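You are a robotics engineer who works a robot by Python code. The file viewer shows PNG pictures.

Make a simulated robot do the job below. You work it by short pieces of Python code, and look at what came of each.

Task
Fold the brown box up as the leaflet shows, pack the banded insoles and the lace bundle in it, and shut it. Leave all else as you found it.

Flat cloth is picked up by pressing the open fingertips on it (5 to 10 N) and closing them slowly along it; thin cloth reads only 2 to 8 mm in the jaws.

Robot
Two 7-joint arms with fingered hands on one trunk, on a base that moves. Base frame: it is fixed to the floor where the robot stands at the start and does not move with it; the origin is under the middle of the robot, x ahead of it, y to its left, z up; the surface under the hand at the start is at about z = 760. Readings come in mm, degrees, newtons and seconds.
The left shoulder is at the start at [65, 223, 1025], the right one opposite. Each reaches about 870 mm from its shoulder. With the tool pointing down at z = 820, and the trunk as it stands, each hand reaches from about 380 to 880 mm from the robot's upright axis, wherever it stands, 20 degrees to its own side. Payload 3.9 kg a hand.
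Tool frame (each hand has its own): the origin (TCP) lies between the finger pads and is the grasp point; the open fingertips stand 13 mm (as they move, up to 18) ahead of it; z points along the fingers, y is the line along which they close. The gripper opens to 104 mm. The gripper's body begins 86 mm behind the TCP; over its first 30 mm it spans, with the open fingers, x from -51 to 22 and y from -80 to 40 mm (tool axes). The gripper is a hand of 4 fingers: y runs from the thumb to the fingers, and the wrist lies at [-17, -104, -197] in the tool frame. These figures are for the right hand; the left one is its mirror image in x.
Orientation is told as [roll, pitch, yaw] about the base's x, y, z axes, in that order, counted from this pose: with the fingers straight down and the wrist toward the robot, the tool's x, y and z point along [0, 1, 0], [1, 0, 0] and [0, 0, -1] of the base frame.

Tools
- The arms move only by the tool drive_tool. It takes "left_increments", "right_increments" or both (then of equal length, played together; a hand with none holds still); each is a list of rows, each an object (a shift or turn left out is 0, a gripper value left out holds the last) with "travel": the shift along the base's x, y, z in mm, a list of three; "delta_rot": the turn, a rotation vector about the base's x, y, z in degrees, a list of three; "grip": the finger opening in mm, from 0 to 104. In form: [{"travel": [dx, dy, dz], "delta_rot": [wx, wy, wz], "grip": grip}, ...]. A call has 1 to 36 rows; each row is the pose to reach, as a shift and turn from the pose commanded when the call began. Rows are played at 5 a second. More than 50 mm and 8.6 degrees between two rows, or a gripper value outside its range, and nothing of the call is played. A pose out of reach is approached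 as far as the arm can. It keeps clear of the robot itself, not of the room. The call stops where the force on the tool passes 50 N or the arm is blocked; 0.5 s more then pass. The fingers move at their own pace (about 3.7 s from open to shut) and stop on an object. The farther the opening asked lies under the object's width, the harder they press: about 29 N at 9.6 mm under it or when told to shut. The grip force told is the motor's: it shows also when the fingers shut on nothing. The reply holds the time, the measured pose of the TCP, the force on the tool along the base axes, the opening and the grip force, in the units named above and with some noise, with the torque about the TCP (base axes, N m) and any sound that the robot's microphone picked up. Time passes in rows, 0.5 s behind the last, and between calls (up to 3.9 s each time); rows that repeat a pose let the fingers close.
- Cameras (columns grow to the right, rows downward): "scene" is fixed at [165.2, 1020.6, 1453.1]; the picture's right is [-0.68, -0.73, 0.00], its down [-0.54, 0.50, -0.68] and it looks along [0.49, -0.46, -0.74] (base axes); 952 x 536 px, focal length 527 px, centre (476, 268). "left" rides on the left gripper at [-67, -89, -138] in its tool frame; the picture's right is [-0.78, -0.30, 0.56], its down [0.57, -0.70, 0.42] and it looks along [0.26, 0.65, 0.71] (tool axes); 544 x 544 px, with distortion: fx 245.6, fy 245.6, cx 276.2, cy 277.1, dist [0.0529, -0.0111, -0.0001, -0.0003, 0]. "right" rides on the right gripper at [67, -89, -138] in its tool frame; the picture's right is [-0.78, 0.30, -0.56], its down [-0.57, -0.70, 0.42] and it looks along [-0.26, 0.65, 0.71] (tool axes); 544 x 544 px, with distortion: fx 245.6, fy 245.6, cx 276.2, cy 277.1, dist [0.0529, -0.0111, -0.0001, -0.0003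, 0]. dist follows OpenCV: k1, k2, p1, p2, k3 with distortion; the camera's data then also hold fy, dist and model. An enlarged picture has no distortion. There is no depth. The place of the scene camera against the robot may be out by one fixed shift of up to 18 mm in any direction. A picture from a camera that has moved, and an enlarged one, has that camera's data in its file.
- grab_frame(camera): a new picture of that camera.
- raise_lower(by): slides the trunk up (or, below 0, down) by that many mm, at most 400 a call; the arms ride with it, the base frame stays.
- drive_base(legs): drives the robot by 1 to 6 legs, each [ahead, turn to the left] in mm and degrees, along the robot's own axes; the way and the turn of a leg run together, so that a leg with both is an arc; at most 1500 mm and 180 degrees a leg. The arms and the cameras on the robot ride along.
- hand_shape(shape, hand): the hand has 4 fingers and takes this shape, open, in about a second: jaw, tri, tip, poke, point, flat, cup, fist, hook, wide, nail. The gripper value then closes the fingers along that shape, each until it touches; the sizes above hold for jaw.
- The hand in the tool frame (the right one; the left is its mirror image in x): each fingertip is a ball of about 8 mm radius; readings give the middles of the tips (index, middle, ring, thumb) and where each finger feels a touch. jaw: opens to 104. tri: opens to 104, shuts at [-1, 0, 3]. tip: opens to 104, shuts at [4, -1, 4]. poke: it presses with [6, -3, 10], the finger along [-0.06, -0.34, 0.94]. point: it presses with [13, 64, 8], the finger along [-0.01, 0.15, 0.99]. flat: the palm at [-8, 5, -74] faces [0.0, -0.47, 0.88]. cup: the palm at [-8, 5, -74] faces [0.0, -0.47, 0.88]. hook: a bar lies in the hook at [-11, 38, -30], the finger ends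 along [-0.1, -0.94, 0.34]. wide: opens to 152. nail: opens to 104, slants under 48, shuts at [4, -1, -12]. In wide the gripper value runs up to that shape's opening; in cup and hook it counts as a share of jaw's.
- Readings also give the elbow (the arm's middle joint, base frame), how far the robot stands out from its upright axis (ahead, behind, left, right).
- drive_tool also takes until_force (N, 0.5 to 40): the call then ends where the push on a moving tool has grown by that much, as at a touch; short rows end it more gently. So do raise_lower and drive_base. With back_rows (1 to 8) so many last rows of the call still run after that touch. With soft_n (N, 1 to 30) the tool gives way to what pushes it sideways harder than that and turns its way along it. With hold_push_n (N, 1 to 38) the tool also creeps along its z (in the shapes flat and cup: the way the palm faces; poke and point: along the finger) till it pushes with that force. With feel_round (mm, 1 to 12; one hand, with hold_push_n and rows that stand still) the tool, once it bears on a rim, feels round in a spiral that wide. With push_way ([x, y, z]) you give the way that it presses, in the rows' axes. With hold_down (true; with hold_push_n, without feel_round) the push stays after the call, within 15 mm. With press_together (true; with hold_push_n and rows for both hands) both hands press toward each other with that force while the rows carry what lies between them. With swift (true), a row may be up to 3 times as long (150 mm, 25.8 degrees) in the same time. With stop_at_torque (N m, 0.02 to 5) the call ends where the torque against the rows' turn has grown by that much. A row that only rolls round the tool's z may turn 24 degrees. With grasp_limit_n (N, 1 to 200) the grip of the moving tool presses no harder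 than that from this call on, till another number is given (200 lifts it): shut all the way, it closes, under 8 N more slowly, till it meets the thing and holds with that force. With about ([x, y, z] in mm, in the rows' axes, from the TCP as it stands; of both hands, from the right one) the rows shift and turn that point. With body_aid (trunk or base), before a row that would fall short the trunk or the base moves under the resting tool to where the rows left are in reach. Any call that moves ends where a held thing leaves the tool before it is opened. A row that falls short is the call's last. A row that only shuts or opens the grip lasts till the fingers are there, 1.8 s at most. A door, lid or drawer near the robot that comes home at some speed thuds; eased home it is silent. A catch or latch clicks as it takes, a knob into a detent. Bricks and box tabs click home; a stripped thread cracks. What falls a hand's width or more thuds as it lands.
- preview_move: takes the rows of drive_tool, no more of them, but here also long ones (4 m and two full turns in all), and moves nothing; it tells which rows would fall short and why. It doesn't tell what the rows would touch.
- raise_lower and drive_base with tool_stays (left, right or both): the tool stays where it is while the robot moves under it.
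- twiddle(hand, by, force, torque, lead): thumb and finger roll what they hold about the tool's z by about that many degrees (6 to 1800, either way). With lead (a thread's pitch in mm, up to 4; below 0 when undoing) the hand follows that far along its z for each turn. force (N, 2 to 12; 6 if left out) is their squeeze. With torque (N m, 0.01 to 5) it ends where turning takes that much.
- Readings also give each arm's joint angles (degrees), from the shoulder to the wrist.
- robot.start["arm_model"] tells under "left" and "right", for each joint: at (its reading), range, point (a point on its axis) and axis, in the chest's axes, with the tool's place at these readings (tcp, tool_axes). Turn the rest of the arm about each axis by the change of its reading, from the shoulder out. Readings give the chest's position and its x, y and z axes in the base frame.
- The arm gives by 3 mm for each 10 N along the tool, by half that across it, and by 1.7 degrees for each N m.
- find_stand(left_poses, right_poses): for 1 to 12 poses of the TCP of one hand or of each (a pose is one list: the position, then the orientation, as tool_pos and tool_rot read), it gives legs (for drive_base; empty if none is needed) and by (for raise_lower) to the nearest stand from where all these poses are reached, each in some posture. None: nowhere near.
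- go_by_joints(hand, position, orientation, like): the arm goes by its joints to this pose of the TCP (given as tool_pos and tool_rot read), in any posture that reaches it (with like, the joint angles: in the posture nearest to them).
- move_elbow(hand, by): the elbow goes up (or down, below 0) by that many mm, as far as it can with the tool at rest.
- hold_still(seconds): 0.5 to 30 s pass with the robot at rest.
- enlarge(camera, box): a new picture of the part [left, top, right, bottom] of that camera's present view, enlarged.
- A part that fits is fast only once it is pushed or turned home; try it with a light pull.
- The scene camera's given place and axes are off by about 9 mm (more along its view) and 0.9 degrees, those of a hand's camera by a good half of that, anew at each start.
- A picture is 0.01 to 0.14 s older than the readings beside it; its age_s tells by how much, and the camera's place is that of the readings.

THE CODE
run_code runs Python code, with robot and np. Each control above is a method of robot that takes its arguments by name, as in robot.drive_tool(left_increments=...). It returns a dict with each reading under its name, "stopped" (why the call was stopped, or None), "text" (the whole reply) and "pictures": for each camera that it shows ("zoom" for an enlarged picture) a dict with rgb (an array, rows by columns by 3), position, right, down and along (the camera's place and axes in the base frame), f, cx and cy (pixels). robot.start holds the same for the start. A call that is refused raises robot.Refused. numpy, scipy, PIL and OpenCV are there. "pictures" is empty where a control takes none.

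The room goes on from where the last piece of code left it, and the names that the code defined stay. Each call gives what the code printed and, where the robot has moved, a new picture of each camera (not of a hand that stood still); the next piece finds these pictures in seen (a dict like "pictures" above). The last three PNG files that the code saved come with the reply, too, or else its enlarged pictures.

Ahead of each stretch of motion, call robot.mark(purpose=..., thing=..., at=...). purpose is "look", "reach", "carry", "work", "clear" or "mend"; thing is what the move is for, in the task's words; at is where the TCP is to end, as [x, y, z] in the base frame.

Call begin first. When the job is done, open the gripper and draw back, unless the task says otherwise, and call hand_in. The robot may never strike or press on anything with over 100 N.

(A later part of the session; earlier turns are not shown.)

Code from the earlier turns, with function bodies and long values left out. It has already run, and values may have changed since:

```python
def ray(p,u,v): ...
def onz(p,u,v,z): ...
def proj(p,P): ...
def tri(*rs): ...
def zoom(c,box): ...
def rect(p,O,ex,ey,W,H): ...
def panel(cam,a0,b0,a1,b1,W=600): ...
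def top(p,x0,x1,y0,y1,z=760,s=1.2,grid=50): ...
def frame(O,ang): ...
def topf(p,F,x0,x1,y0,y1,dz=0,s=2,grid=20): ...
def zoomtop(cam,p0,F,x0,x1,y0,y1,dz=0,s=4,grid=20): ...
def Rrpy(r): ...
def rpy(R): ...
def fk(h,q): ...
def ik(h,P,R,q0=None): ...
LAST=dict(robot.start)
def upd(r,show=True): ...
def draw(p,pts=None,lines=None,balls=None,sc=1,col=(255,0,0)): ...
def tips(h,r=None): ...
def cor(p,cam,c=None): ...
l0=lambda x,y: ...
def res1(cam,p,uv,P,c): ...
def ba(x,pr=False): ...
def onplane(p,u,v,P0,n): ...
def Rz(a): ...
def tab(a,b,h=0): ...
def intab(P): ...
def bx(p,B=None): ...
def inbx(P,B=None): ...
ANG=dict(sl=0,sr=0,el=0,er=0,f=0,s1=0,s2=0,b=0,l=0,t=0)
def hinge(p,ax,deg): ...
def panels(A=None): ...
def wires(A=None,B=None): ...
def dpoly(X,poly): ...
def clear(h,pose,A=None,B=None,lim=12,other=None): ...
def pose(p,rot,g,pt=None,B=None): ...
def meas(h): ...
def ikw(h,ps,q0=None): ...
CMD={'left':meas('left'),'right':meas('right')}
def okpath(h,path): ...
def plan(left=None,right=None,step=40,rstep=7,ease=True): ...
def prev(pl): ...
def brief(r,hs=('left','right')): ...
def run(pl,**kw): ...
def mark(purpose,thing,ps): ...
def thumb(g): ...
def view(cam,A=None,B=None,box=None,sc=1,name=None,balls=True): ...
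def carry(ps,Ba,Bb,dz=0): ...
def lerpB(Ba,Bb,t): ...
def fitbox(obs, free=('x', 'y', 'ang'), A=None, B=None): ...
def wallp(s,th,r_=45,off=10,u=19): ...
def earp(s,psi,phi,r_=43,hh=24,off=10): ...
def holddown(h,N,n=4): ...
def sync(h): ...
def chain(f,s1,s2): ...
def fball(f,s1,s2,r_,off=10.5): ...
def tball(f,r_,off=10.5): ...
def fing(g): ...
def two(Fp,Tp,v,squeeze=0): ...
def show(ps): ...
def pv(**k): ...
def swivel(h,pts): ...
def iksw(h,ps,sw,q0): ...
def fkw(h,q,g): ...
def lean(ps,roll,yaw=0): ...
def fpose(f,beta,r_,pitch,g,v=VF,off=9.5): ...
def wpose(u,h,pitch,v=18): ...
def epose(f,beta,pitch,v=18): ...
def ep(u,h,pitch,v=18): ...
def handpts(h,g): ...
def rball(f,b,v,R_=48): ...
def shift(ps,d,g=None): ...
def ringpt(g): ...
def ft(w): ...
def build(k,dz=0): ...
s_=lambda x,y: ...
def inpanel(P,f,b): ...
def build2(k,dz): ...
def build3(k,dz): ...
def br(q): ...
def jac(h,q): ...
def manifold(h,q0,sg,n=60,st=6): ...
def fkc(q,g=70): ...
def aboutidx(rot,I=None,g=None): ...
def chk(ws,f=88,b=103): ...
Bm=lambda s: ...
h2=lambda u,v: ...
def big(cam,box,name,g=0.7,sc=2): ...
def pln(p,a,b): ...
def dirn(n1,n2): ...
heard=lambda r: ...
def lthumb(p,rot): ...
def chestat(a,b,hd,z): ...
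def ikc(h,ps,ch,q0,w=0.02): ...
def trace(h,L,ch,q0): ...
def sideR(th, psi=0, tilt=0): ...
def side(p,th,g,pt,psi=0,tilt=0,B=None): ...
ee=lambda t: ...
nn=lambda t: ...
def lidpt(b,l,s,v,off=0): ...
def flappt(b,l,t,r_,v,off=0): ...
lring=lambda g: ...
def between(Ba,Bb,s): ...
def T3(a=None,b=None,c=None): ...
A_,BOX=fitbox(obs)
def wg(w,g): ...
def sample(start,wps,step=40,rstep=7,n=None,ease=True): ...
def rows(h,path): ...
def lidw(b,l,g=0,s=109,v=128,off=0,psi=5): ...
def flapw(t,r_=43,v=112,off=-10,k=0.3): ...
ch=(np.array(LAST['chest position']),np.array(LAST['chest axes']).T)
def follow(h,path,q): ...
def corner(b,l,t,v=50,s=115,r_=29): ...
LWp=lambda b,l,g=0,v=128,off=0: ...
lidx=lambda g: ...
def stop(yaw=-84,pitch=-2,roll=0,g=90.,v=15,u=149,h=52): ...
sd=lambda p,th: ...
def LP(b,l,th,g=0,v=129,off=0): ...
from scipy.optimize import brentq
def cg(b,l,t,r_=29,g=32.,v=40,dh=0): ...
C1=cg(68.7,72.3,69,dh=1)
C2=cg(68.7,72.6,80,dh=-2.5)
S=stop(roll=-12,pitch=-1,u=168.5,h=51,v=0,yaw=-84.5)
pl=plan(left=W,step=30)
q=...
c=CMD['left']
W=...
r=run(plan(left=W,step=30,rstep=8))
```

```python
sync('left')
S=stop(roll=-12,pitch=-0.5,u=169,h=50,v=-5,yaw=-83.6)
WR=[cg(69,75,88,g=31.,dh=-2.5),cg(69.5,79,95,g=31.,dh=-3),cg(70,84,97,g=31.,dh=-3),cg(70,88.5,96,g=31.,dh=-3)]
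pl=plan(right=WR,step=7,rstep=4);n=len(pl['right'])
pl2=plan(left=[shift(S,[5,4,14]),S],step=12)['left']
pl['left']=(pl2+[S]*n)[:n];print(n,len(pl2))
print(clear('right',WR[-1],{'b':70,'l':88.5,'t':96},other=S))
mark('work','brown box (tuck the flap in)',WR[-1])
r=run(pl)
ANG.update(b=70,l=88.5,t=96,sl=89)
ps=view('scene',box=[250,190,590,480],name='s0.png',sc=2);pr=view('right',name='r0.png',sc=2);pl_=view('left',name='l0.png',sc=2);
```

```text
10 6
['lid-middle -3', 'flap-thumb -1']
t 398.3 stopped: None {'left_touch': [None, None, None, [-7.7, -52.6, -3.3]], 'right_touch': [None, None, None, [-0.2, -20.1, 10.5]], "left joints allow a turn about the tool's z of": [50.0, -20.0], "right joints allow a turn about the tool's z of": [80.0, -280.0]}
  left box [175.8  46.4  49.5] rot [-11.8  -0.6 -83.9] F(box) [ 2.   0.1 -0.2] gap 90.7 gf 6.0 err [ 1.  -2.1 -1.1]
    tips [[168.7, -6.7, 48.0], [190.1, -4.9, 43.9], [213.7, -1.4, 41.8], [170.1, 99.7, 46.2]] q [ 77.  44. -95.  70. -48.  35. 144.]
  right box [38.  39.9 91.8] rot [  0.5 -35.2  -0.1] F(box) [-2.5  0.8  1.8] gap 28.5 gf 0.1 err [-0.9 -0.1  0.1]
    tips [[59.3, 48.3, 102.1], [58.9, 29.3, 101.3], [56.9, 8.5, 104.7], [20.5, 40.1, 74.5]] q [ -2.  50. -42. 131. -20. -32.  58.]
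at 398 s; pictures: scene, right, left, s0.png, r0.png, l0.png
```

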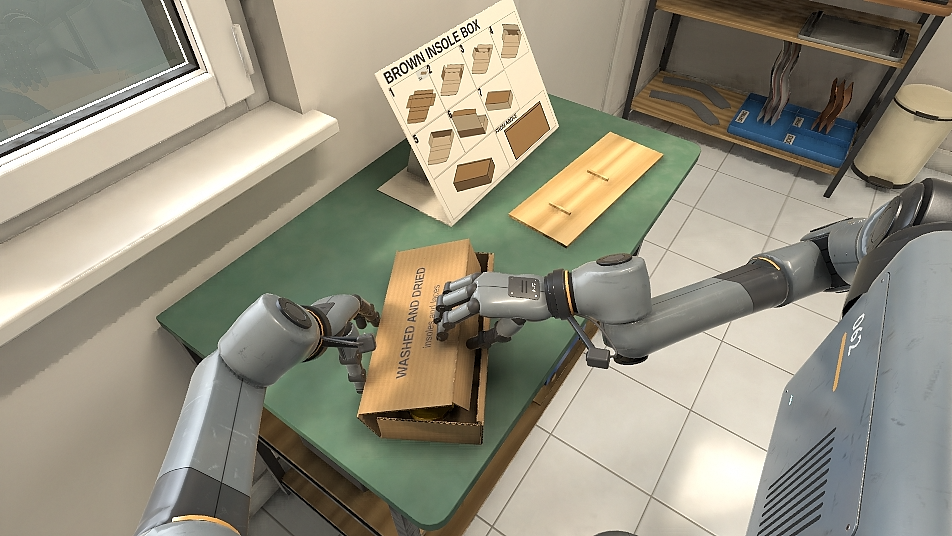

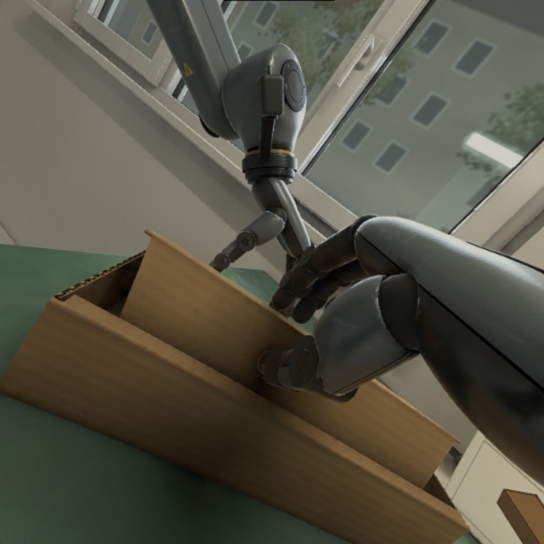

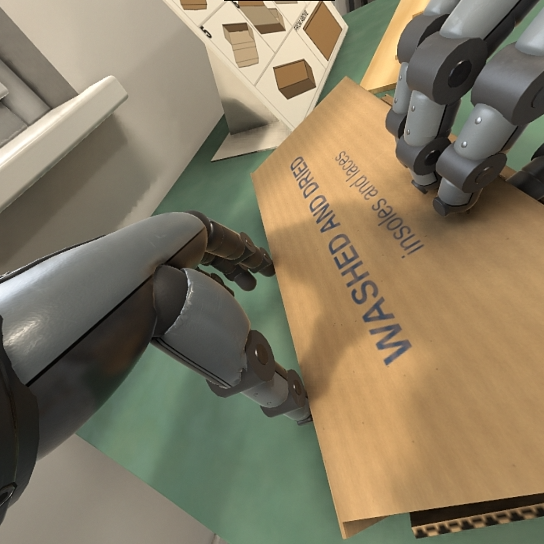

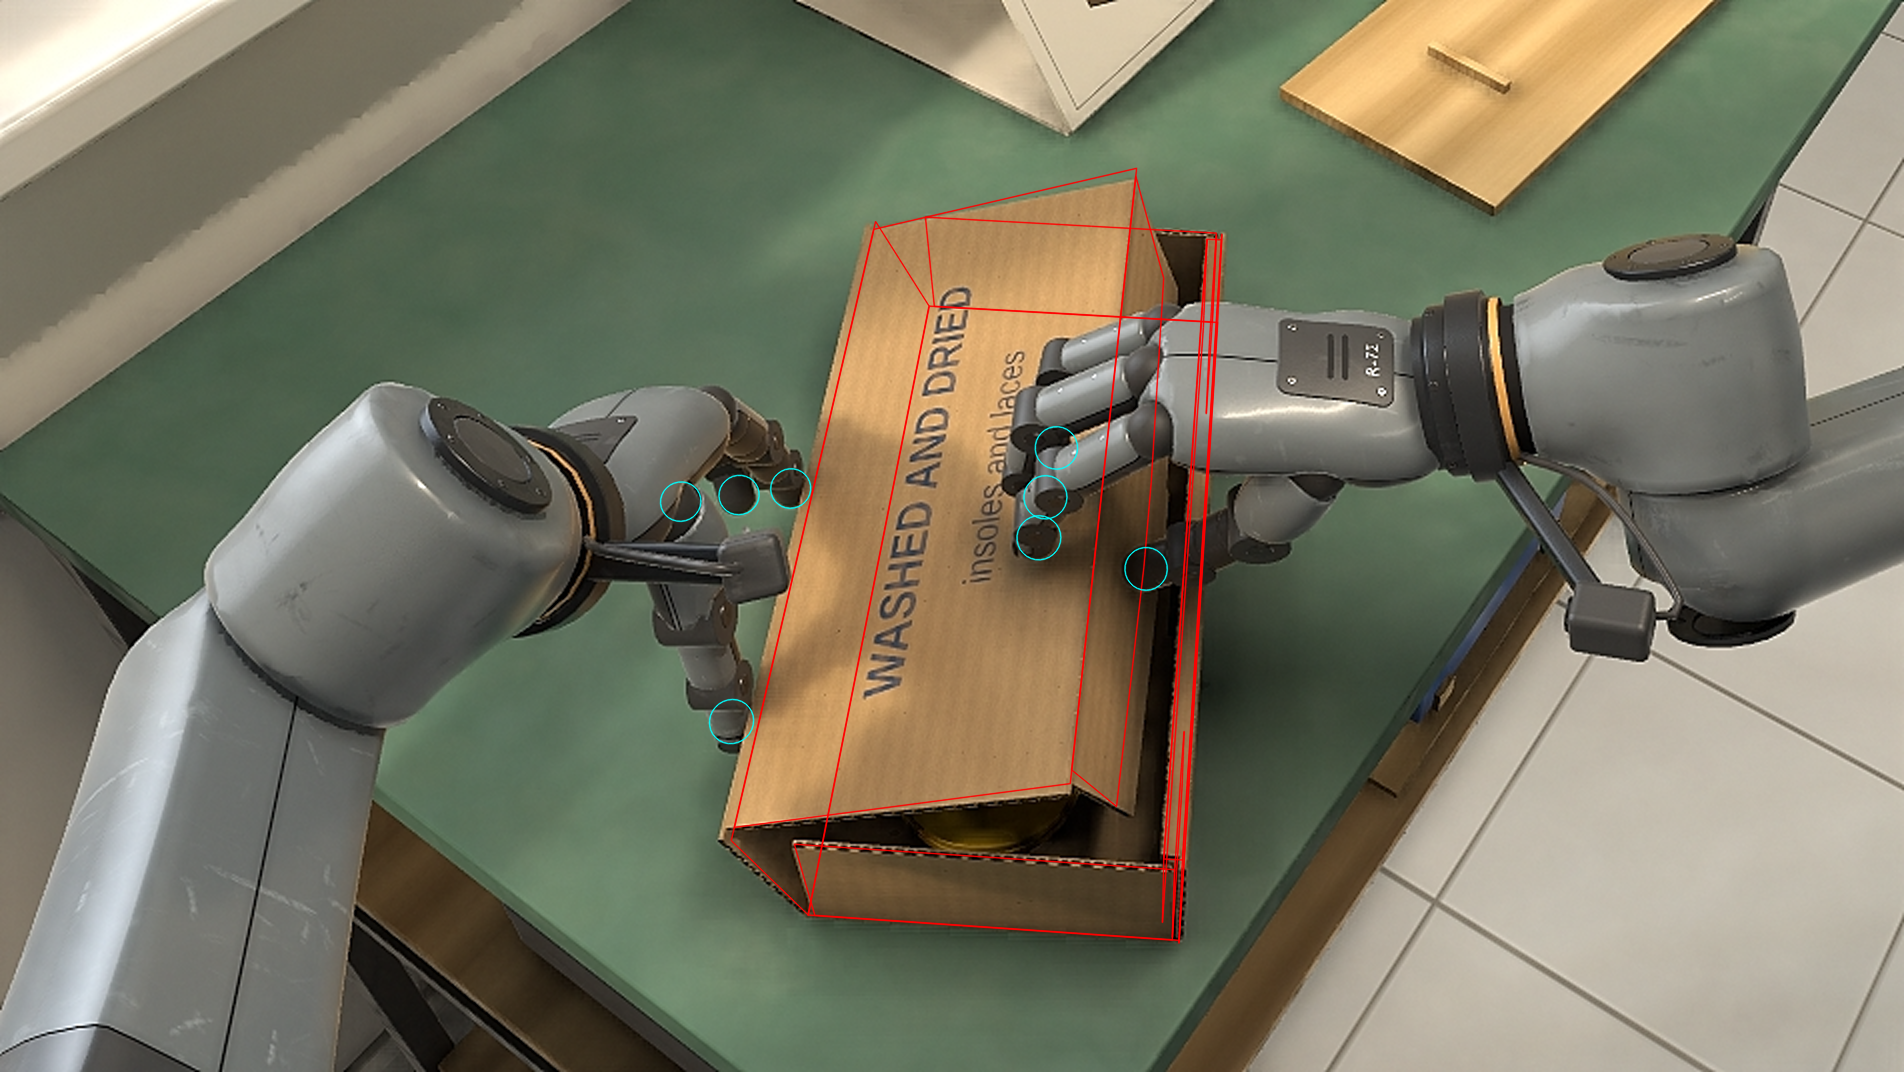

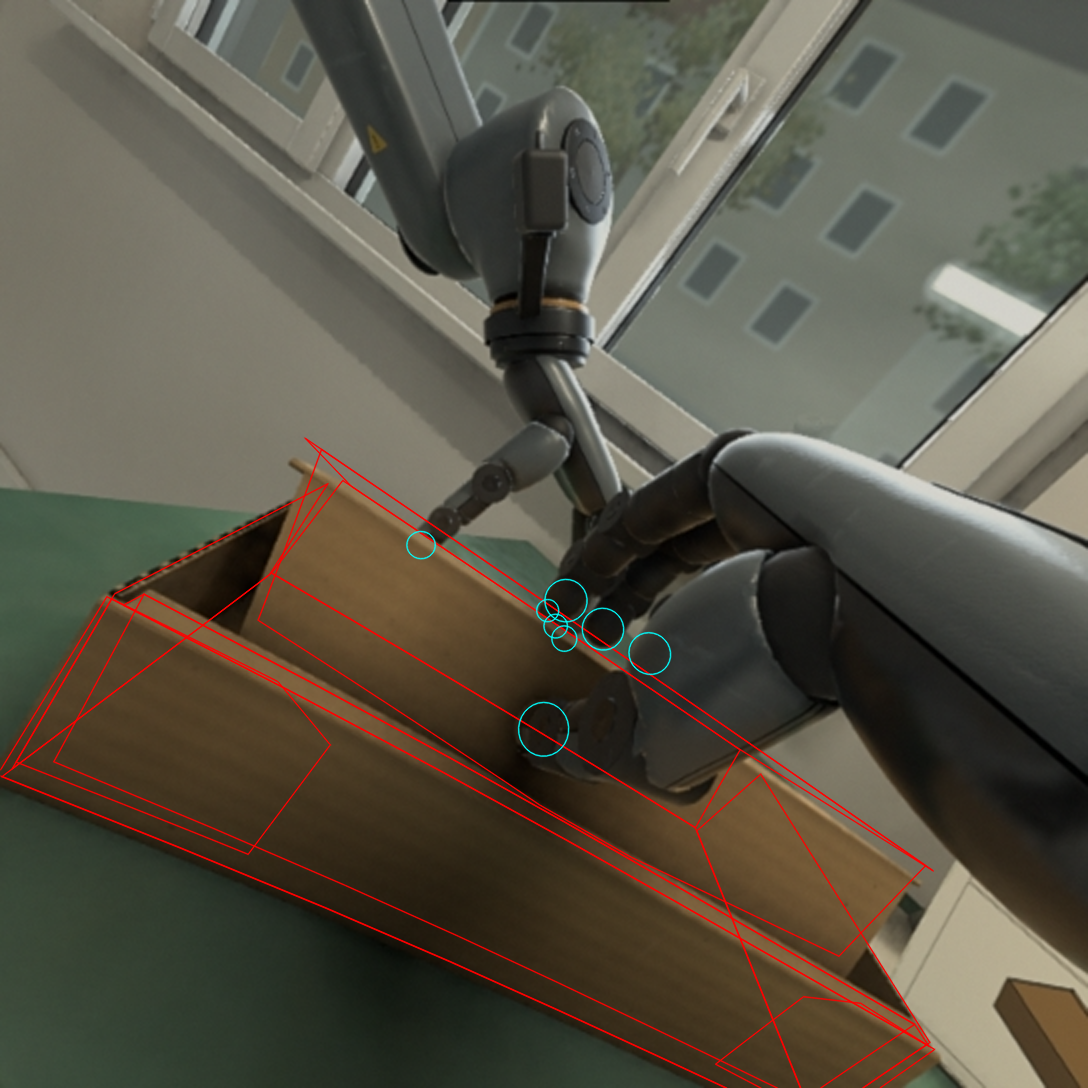

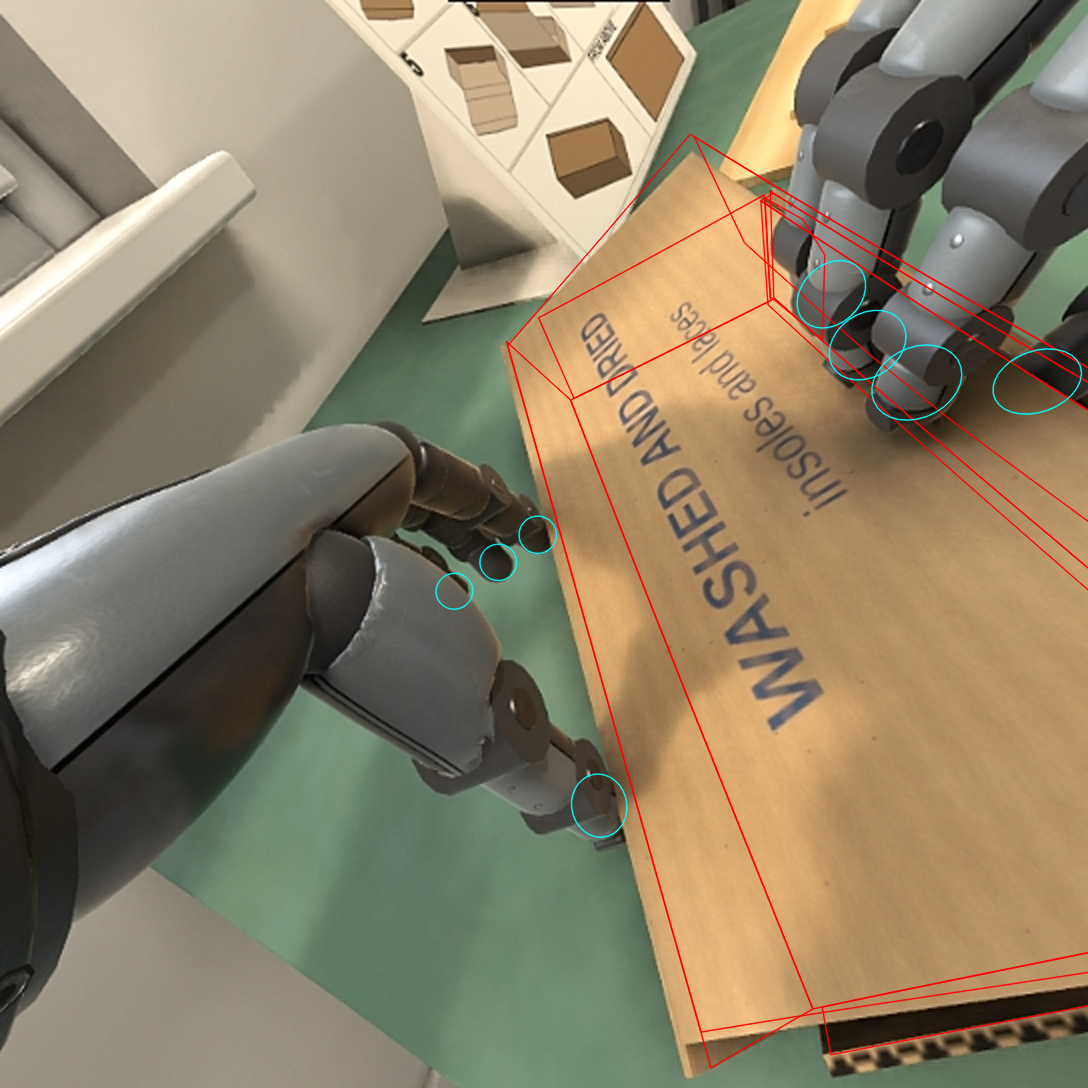

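```python
FT=lambda F,T,v=40:two(np.array([F[0],v,F[1]],float),np.array([T[0],v,T[1]],float),v)
WR=[FT((55,100),(6,75)),FT((50,99),(-9,73)),FT((48,95),(-16,64)),FT((47,89),(-13,52))]
pl=plan(right=WR,step=5,rstep=4)
for p in pl['right']: print(show(p),clear('right',p,{'b':67.5,'l':95,'t':80},lim=6))
mark('work','brown box (shut the lid)',WR[-1])
r=run(pl)
ANG.update(b=67.5,l=100.5,t=77)
ps=view('scene',box=[250,190,590,480],name='s0.png',sc=2);pr=view('right',name='r0.png',sc=2);pl_=view('left',name='l0.png',sc=2);
```

```text
(array([37.7, 40. , 91.5]), array([  0. , -34.1,   0. ]), 31.8) ['lid-middle 4', 'flap-thumb -2']
(array([34.8, 40. , 91.2]), array([  0. , -31.2,   0. ]), 33.9) ['lid-middle 3', 'flap-thumb 2']
(array([30.9, 40. , 90.8]), array([ -0. , -28.2,   0. ]), 36.9) ['lid-index 1']
(array([26.9, 40. , 90.3]), array([ -0. , -26.1,   0. ]), 40.3) ['strip-thumb 6', 'lid-index -1']
(array([22.5, 40. , 89.8]), array([  0. , -24.4,   0. ]), 44.3) ['front-thumb 5', 'strip-thumb 5', 'lid-index -2']
(array([18.9, 40. , 89. ]), array([  0. , -23.8,   0. ]), 48.3) ['lid-middle -3', 'flap-middle 5']
(array([15.8, 40. , 86.1]), array([  0. , -24.6,   0. ]), 52.6) ['lid-middle -5', 'flap-index 3']
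(array([14.5, 40. , 82.1]), array([  0. , -26.1,  -0. ]), 54.6) ['lid-middle -8', 'flap-index 0']
(array([14.6, 40. , 78.1]), array([  0. , -28.3,  -0. ]), 54.5) ['lid-ring -7', 'flap-index -2']
(array([14.9, 40. , 74.9]), array([ -0. , -30.5,   0. ]), 54.2) ['front-thumb 5', 'lid-index -7', 'flap-middle -3']
(array([15.2, 40. , 73.4]), array([ -0. , -31.7,   0. ]), 54.0) ['front-thumb 4', 'lid-ring -8', 'flap-middle -4']
t 399.4 stopped: stopped in row 5 (left hand): the held thing left the tool; the commanded pose is now the measured one {'right_touch': [[9.1, 24.9, 9.9], [-11.9, 28.1, 11.9], None, None], "right joints allow a turn about the tool's z of": [100.0, -50.0], 'stopped in row 5 (left hand)': 'the held thing left the tool; the commanded pose is now the measured one'}
  left box [175.6  46.1  49.3] rot [-12.   -0.6 -83.6] F(box) [-0.1 -0.3 -0.6] gap 89.6 gf 0.3 err [ 0.8 -2.4 -1.3]
    tips [[169.2, -7.8, 49.1], [190.1, -5.0, 43.7], [213.7, -1.4, 41.5], [169.0, 98.7, 45.8]] q [ 77.  44. -95.  70. -48.  34. 144.]
  right box [26.2 39.9 90.1] rot [  0.1 -26.1  -0. ] F(box) [0.6 0.  1.5] gap 42.2 gf 0.1 err [0. 0. 0.]
    tips [[55.6, 48.9, 99.7], [54.9, 28.9, 99.3], [52.4, 8.2, 103.0], [0.6, 39.5, 74.0]] q [  6.  58. -46. 136.  -6. -43.  56.]
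at 399 s; pictures: scene, right, s0.png, r0.png, l0.png
```

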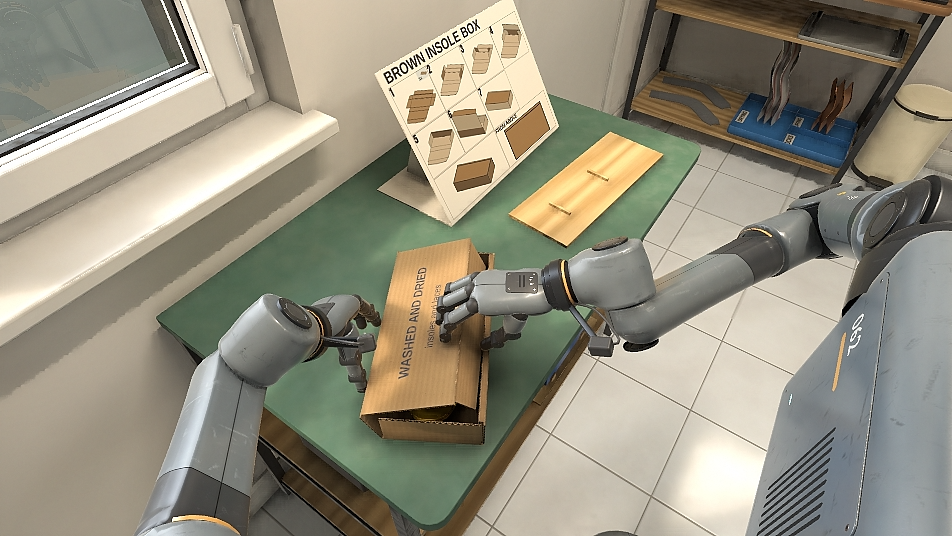

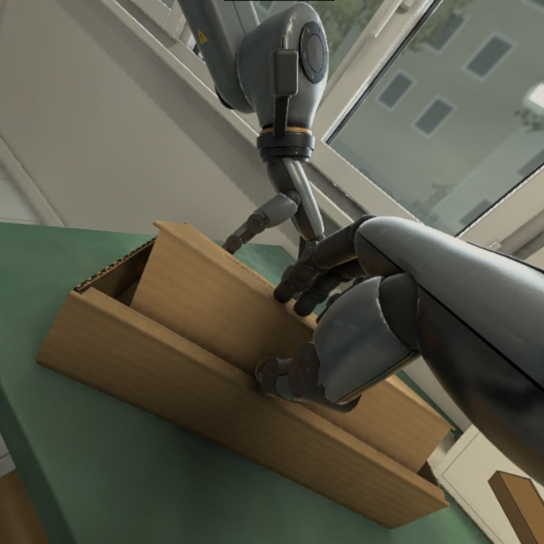

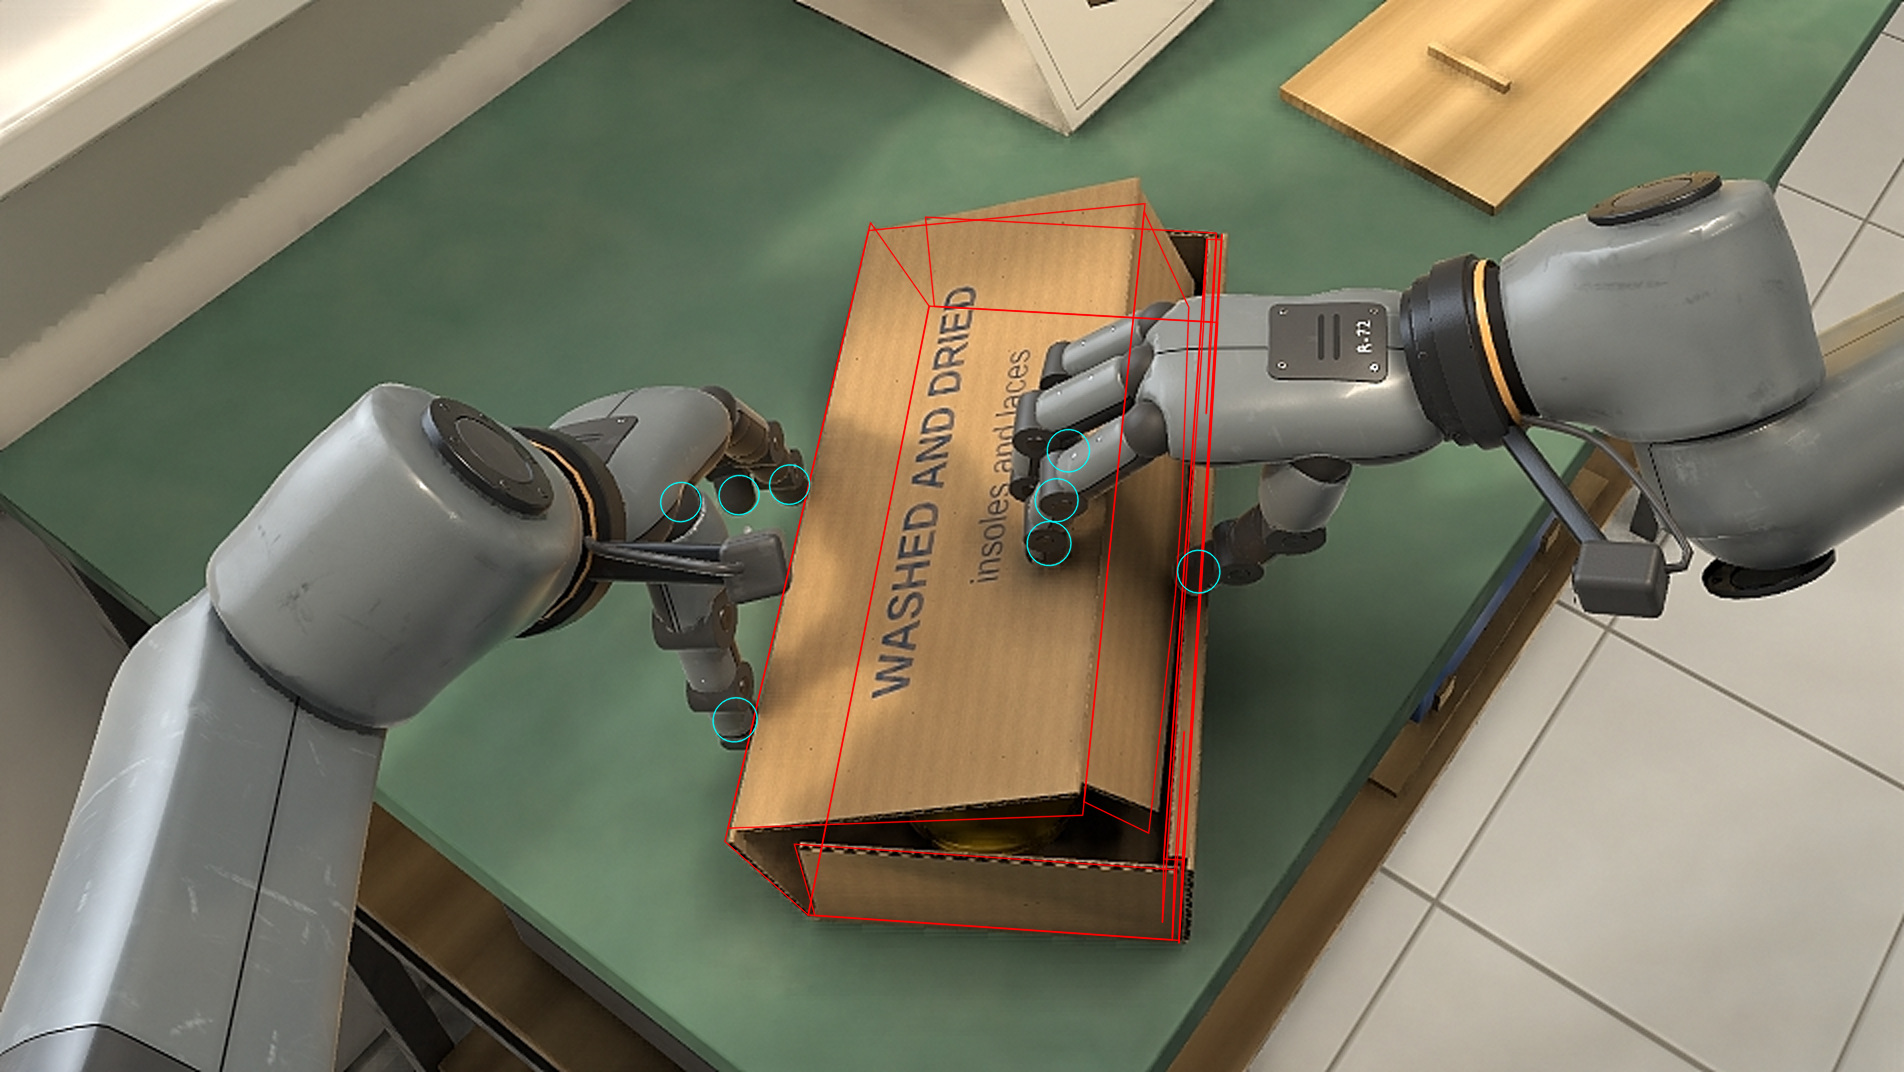

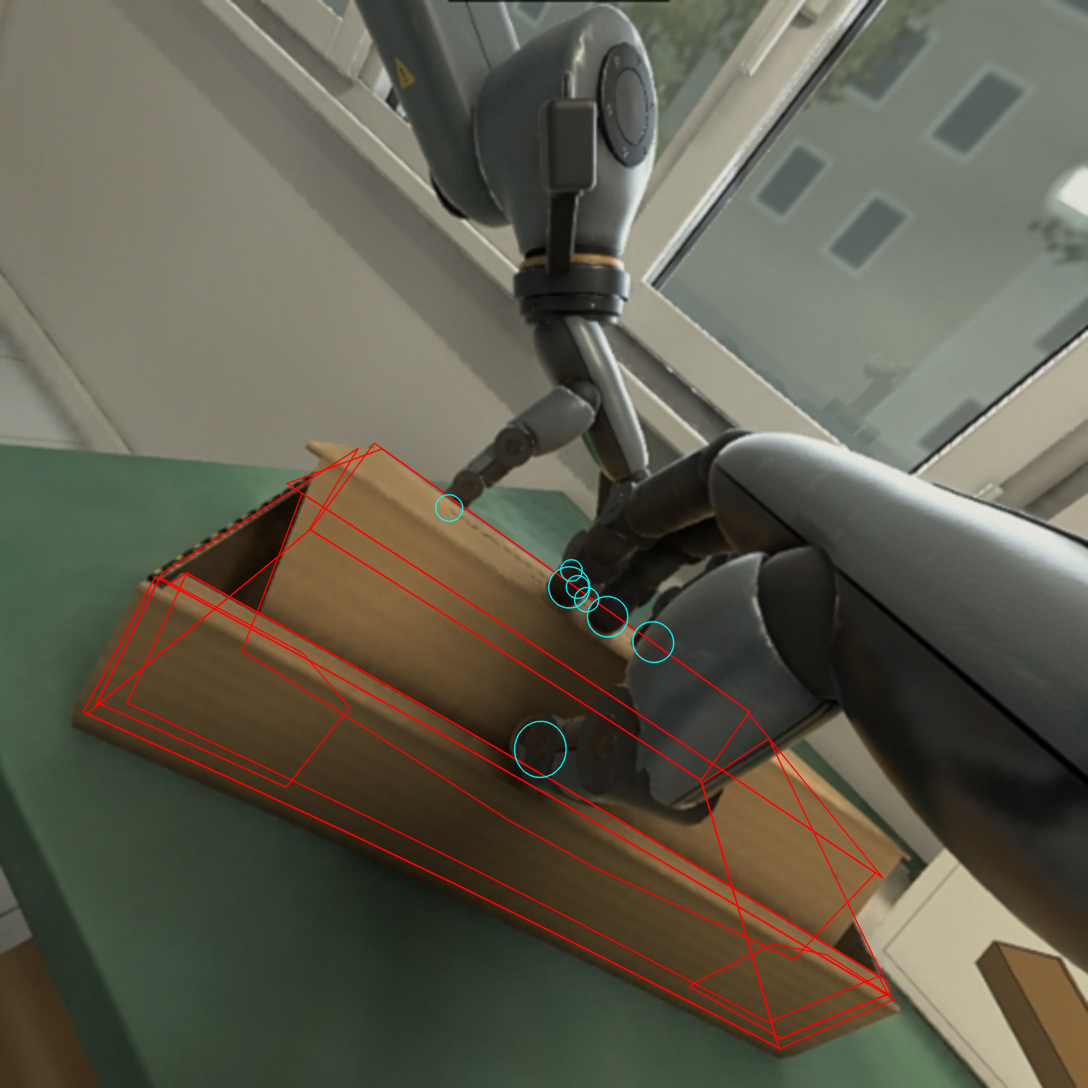

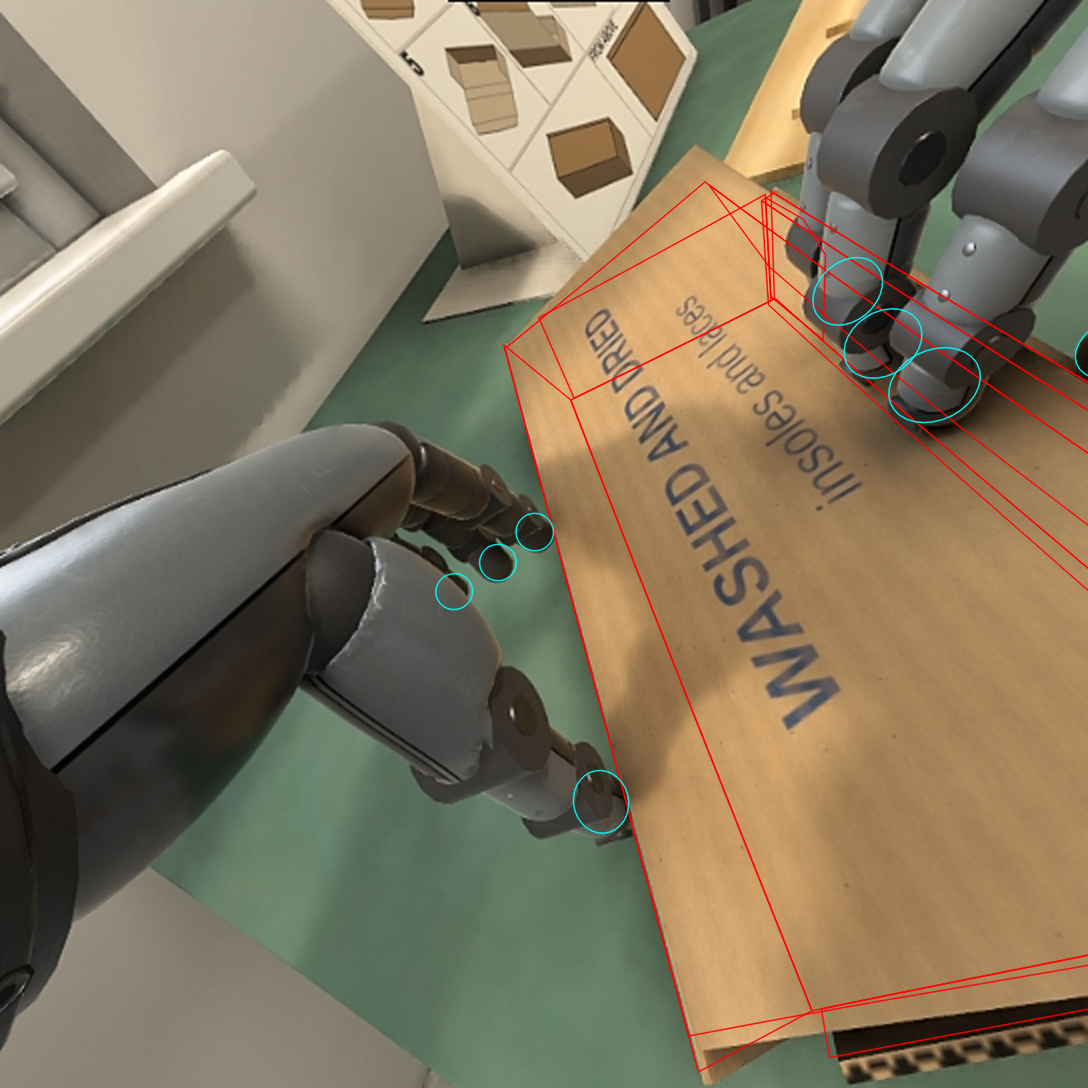

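```python
CMD['right']=(CMD['right'][0],CMD['right'][1],43.);sync('left')
WR=[FT((54,99),(-11,73)),FT((53,97),(-19,65)),FT((53,95),(-17,54)),FT((53,94),(-8,51)),FT((52,92),(4,49)),FT((51,89),(14,46))]
pl=plan(right=WR,step=4,rstep=3.5)
print([round(p[2]) for p in pl['right']])
mark('work','brown box (shut the lid)',WR[-1])
r=run(pl)
Bs=dict(O=bx([21,0,0]),ang=BOX['ang']);A=dict(b=88,l=81,t=99)
ps=view('scene',A,Bs,box=[250,190,590,480],name='s0.png',sc=2);pr=view('right',A,Bs,name='r0.png',sc=2);pl_=view('left',A,Bs,name='l0.png',sc=2);
```

```text
[45, 49, 54, 59, 63, 64, 65, 61, 56, 51, 47, 43, 41, 40]
t 402.6 stopped: None {'left_touch': [[-18.4, 51.4, 1.9], None, None, [-7.4, -53.8, -0.3]], 'right_touch': [[10.3, 29.4, 6.4], [-10.7, 29.7, 6.3], None, [0.5, -27.9, 8.4]], "right joints allow a turn about the tool's z of": [30.0, -330.0]}
  left box [176.1  46.4  50.1] rot [-11.7  -0.7 -83.6] F(box) [4.4 0.6 0.3] gap 89.8 gf 0.0 err [0.4 0.3 0.8]
    tips [[169.6, -7.5, 49.9], [191.3, -5.0, 45.0], [214.2, -1.1, 42.5], [170.1, 99.6, 47.0]] q [ 77.  44. -95.  69. -48.  34. 144.]
  right box [27.7 41.5 72.3] rot [ -0.1 -49.2   0.1] F(box) [-4.7  1.5  4.6] gap 52.6 gf 4.6 err [-2.2  1.5  2.6]
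    tips [[54.4, 51.8, 97.4], [53.8, 30.3, 97.2], [50.4, 8.5, 98.6], [9.9, 41.4, 47.1]] q [-21.  27. -29. 120. -43.  -3.  55.]
at 403 s; pictures: scene, right, s0.png, r0.png, l0.png
```

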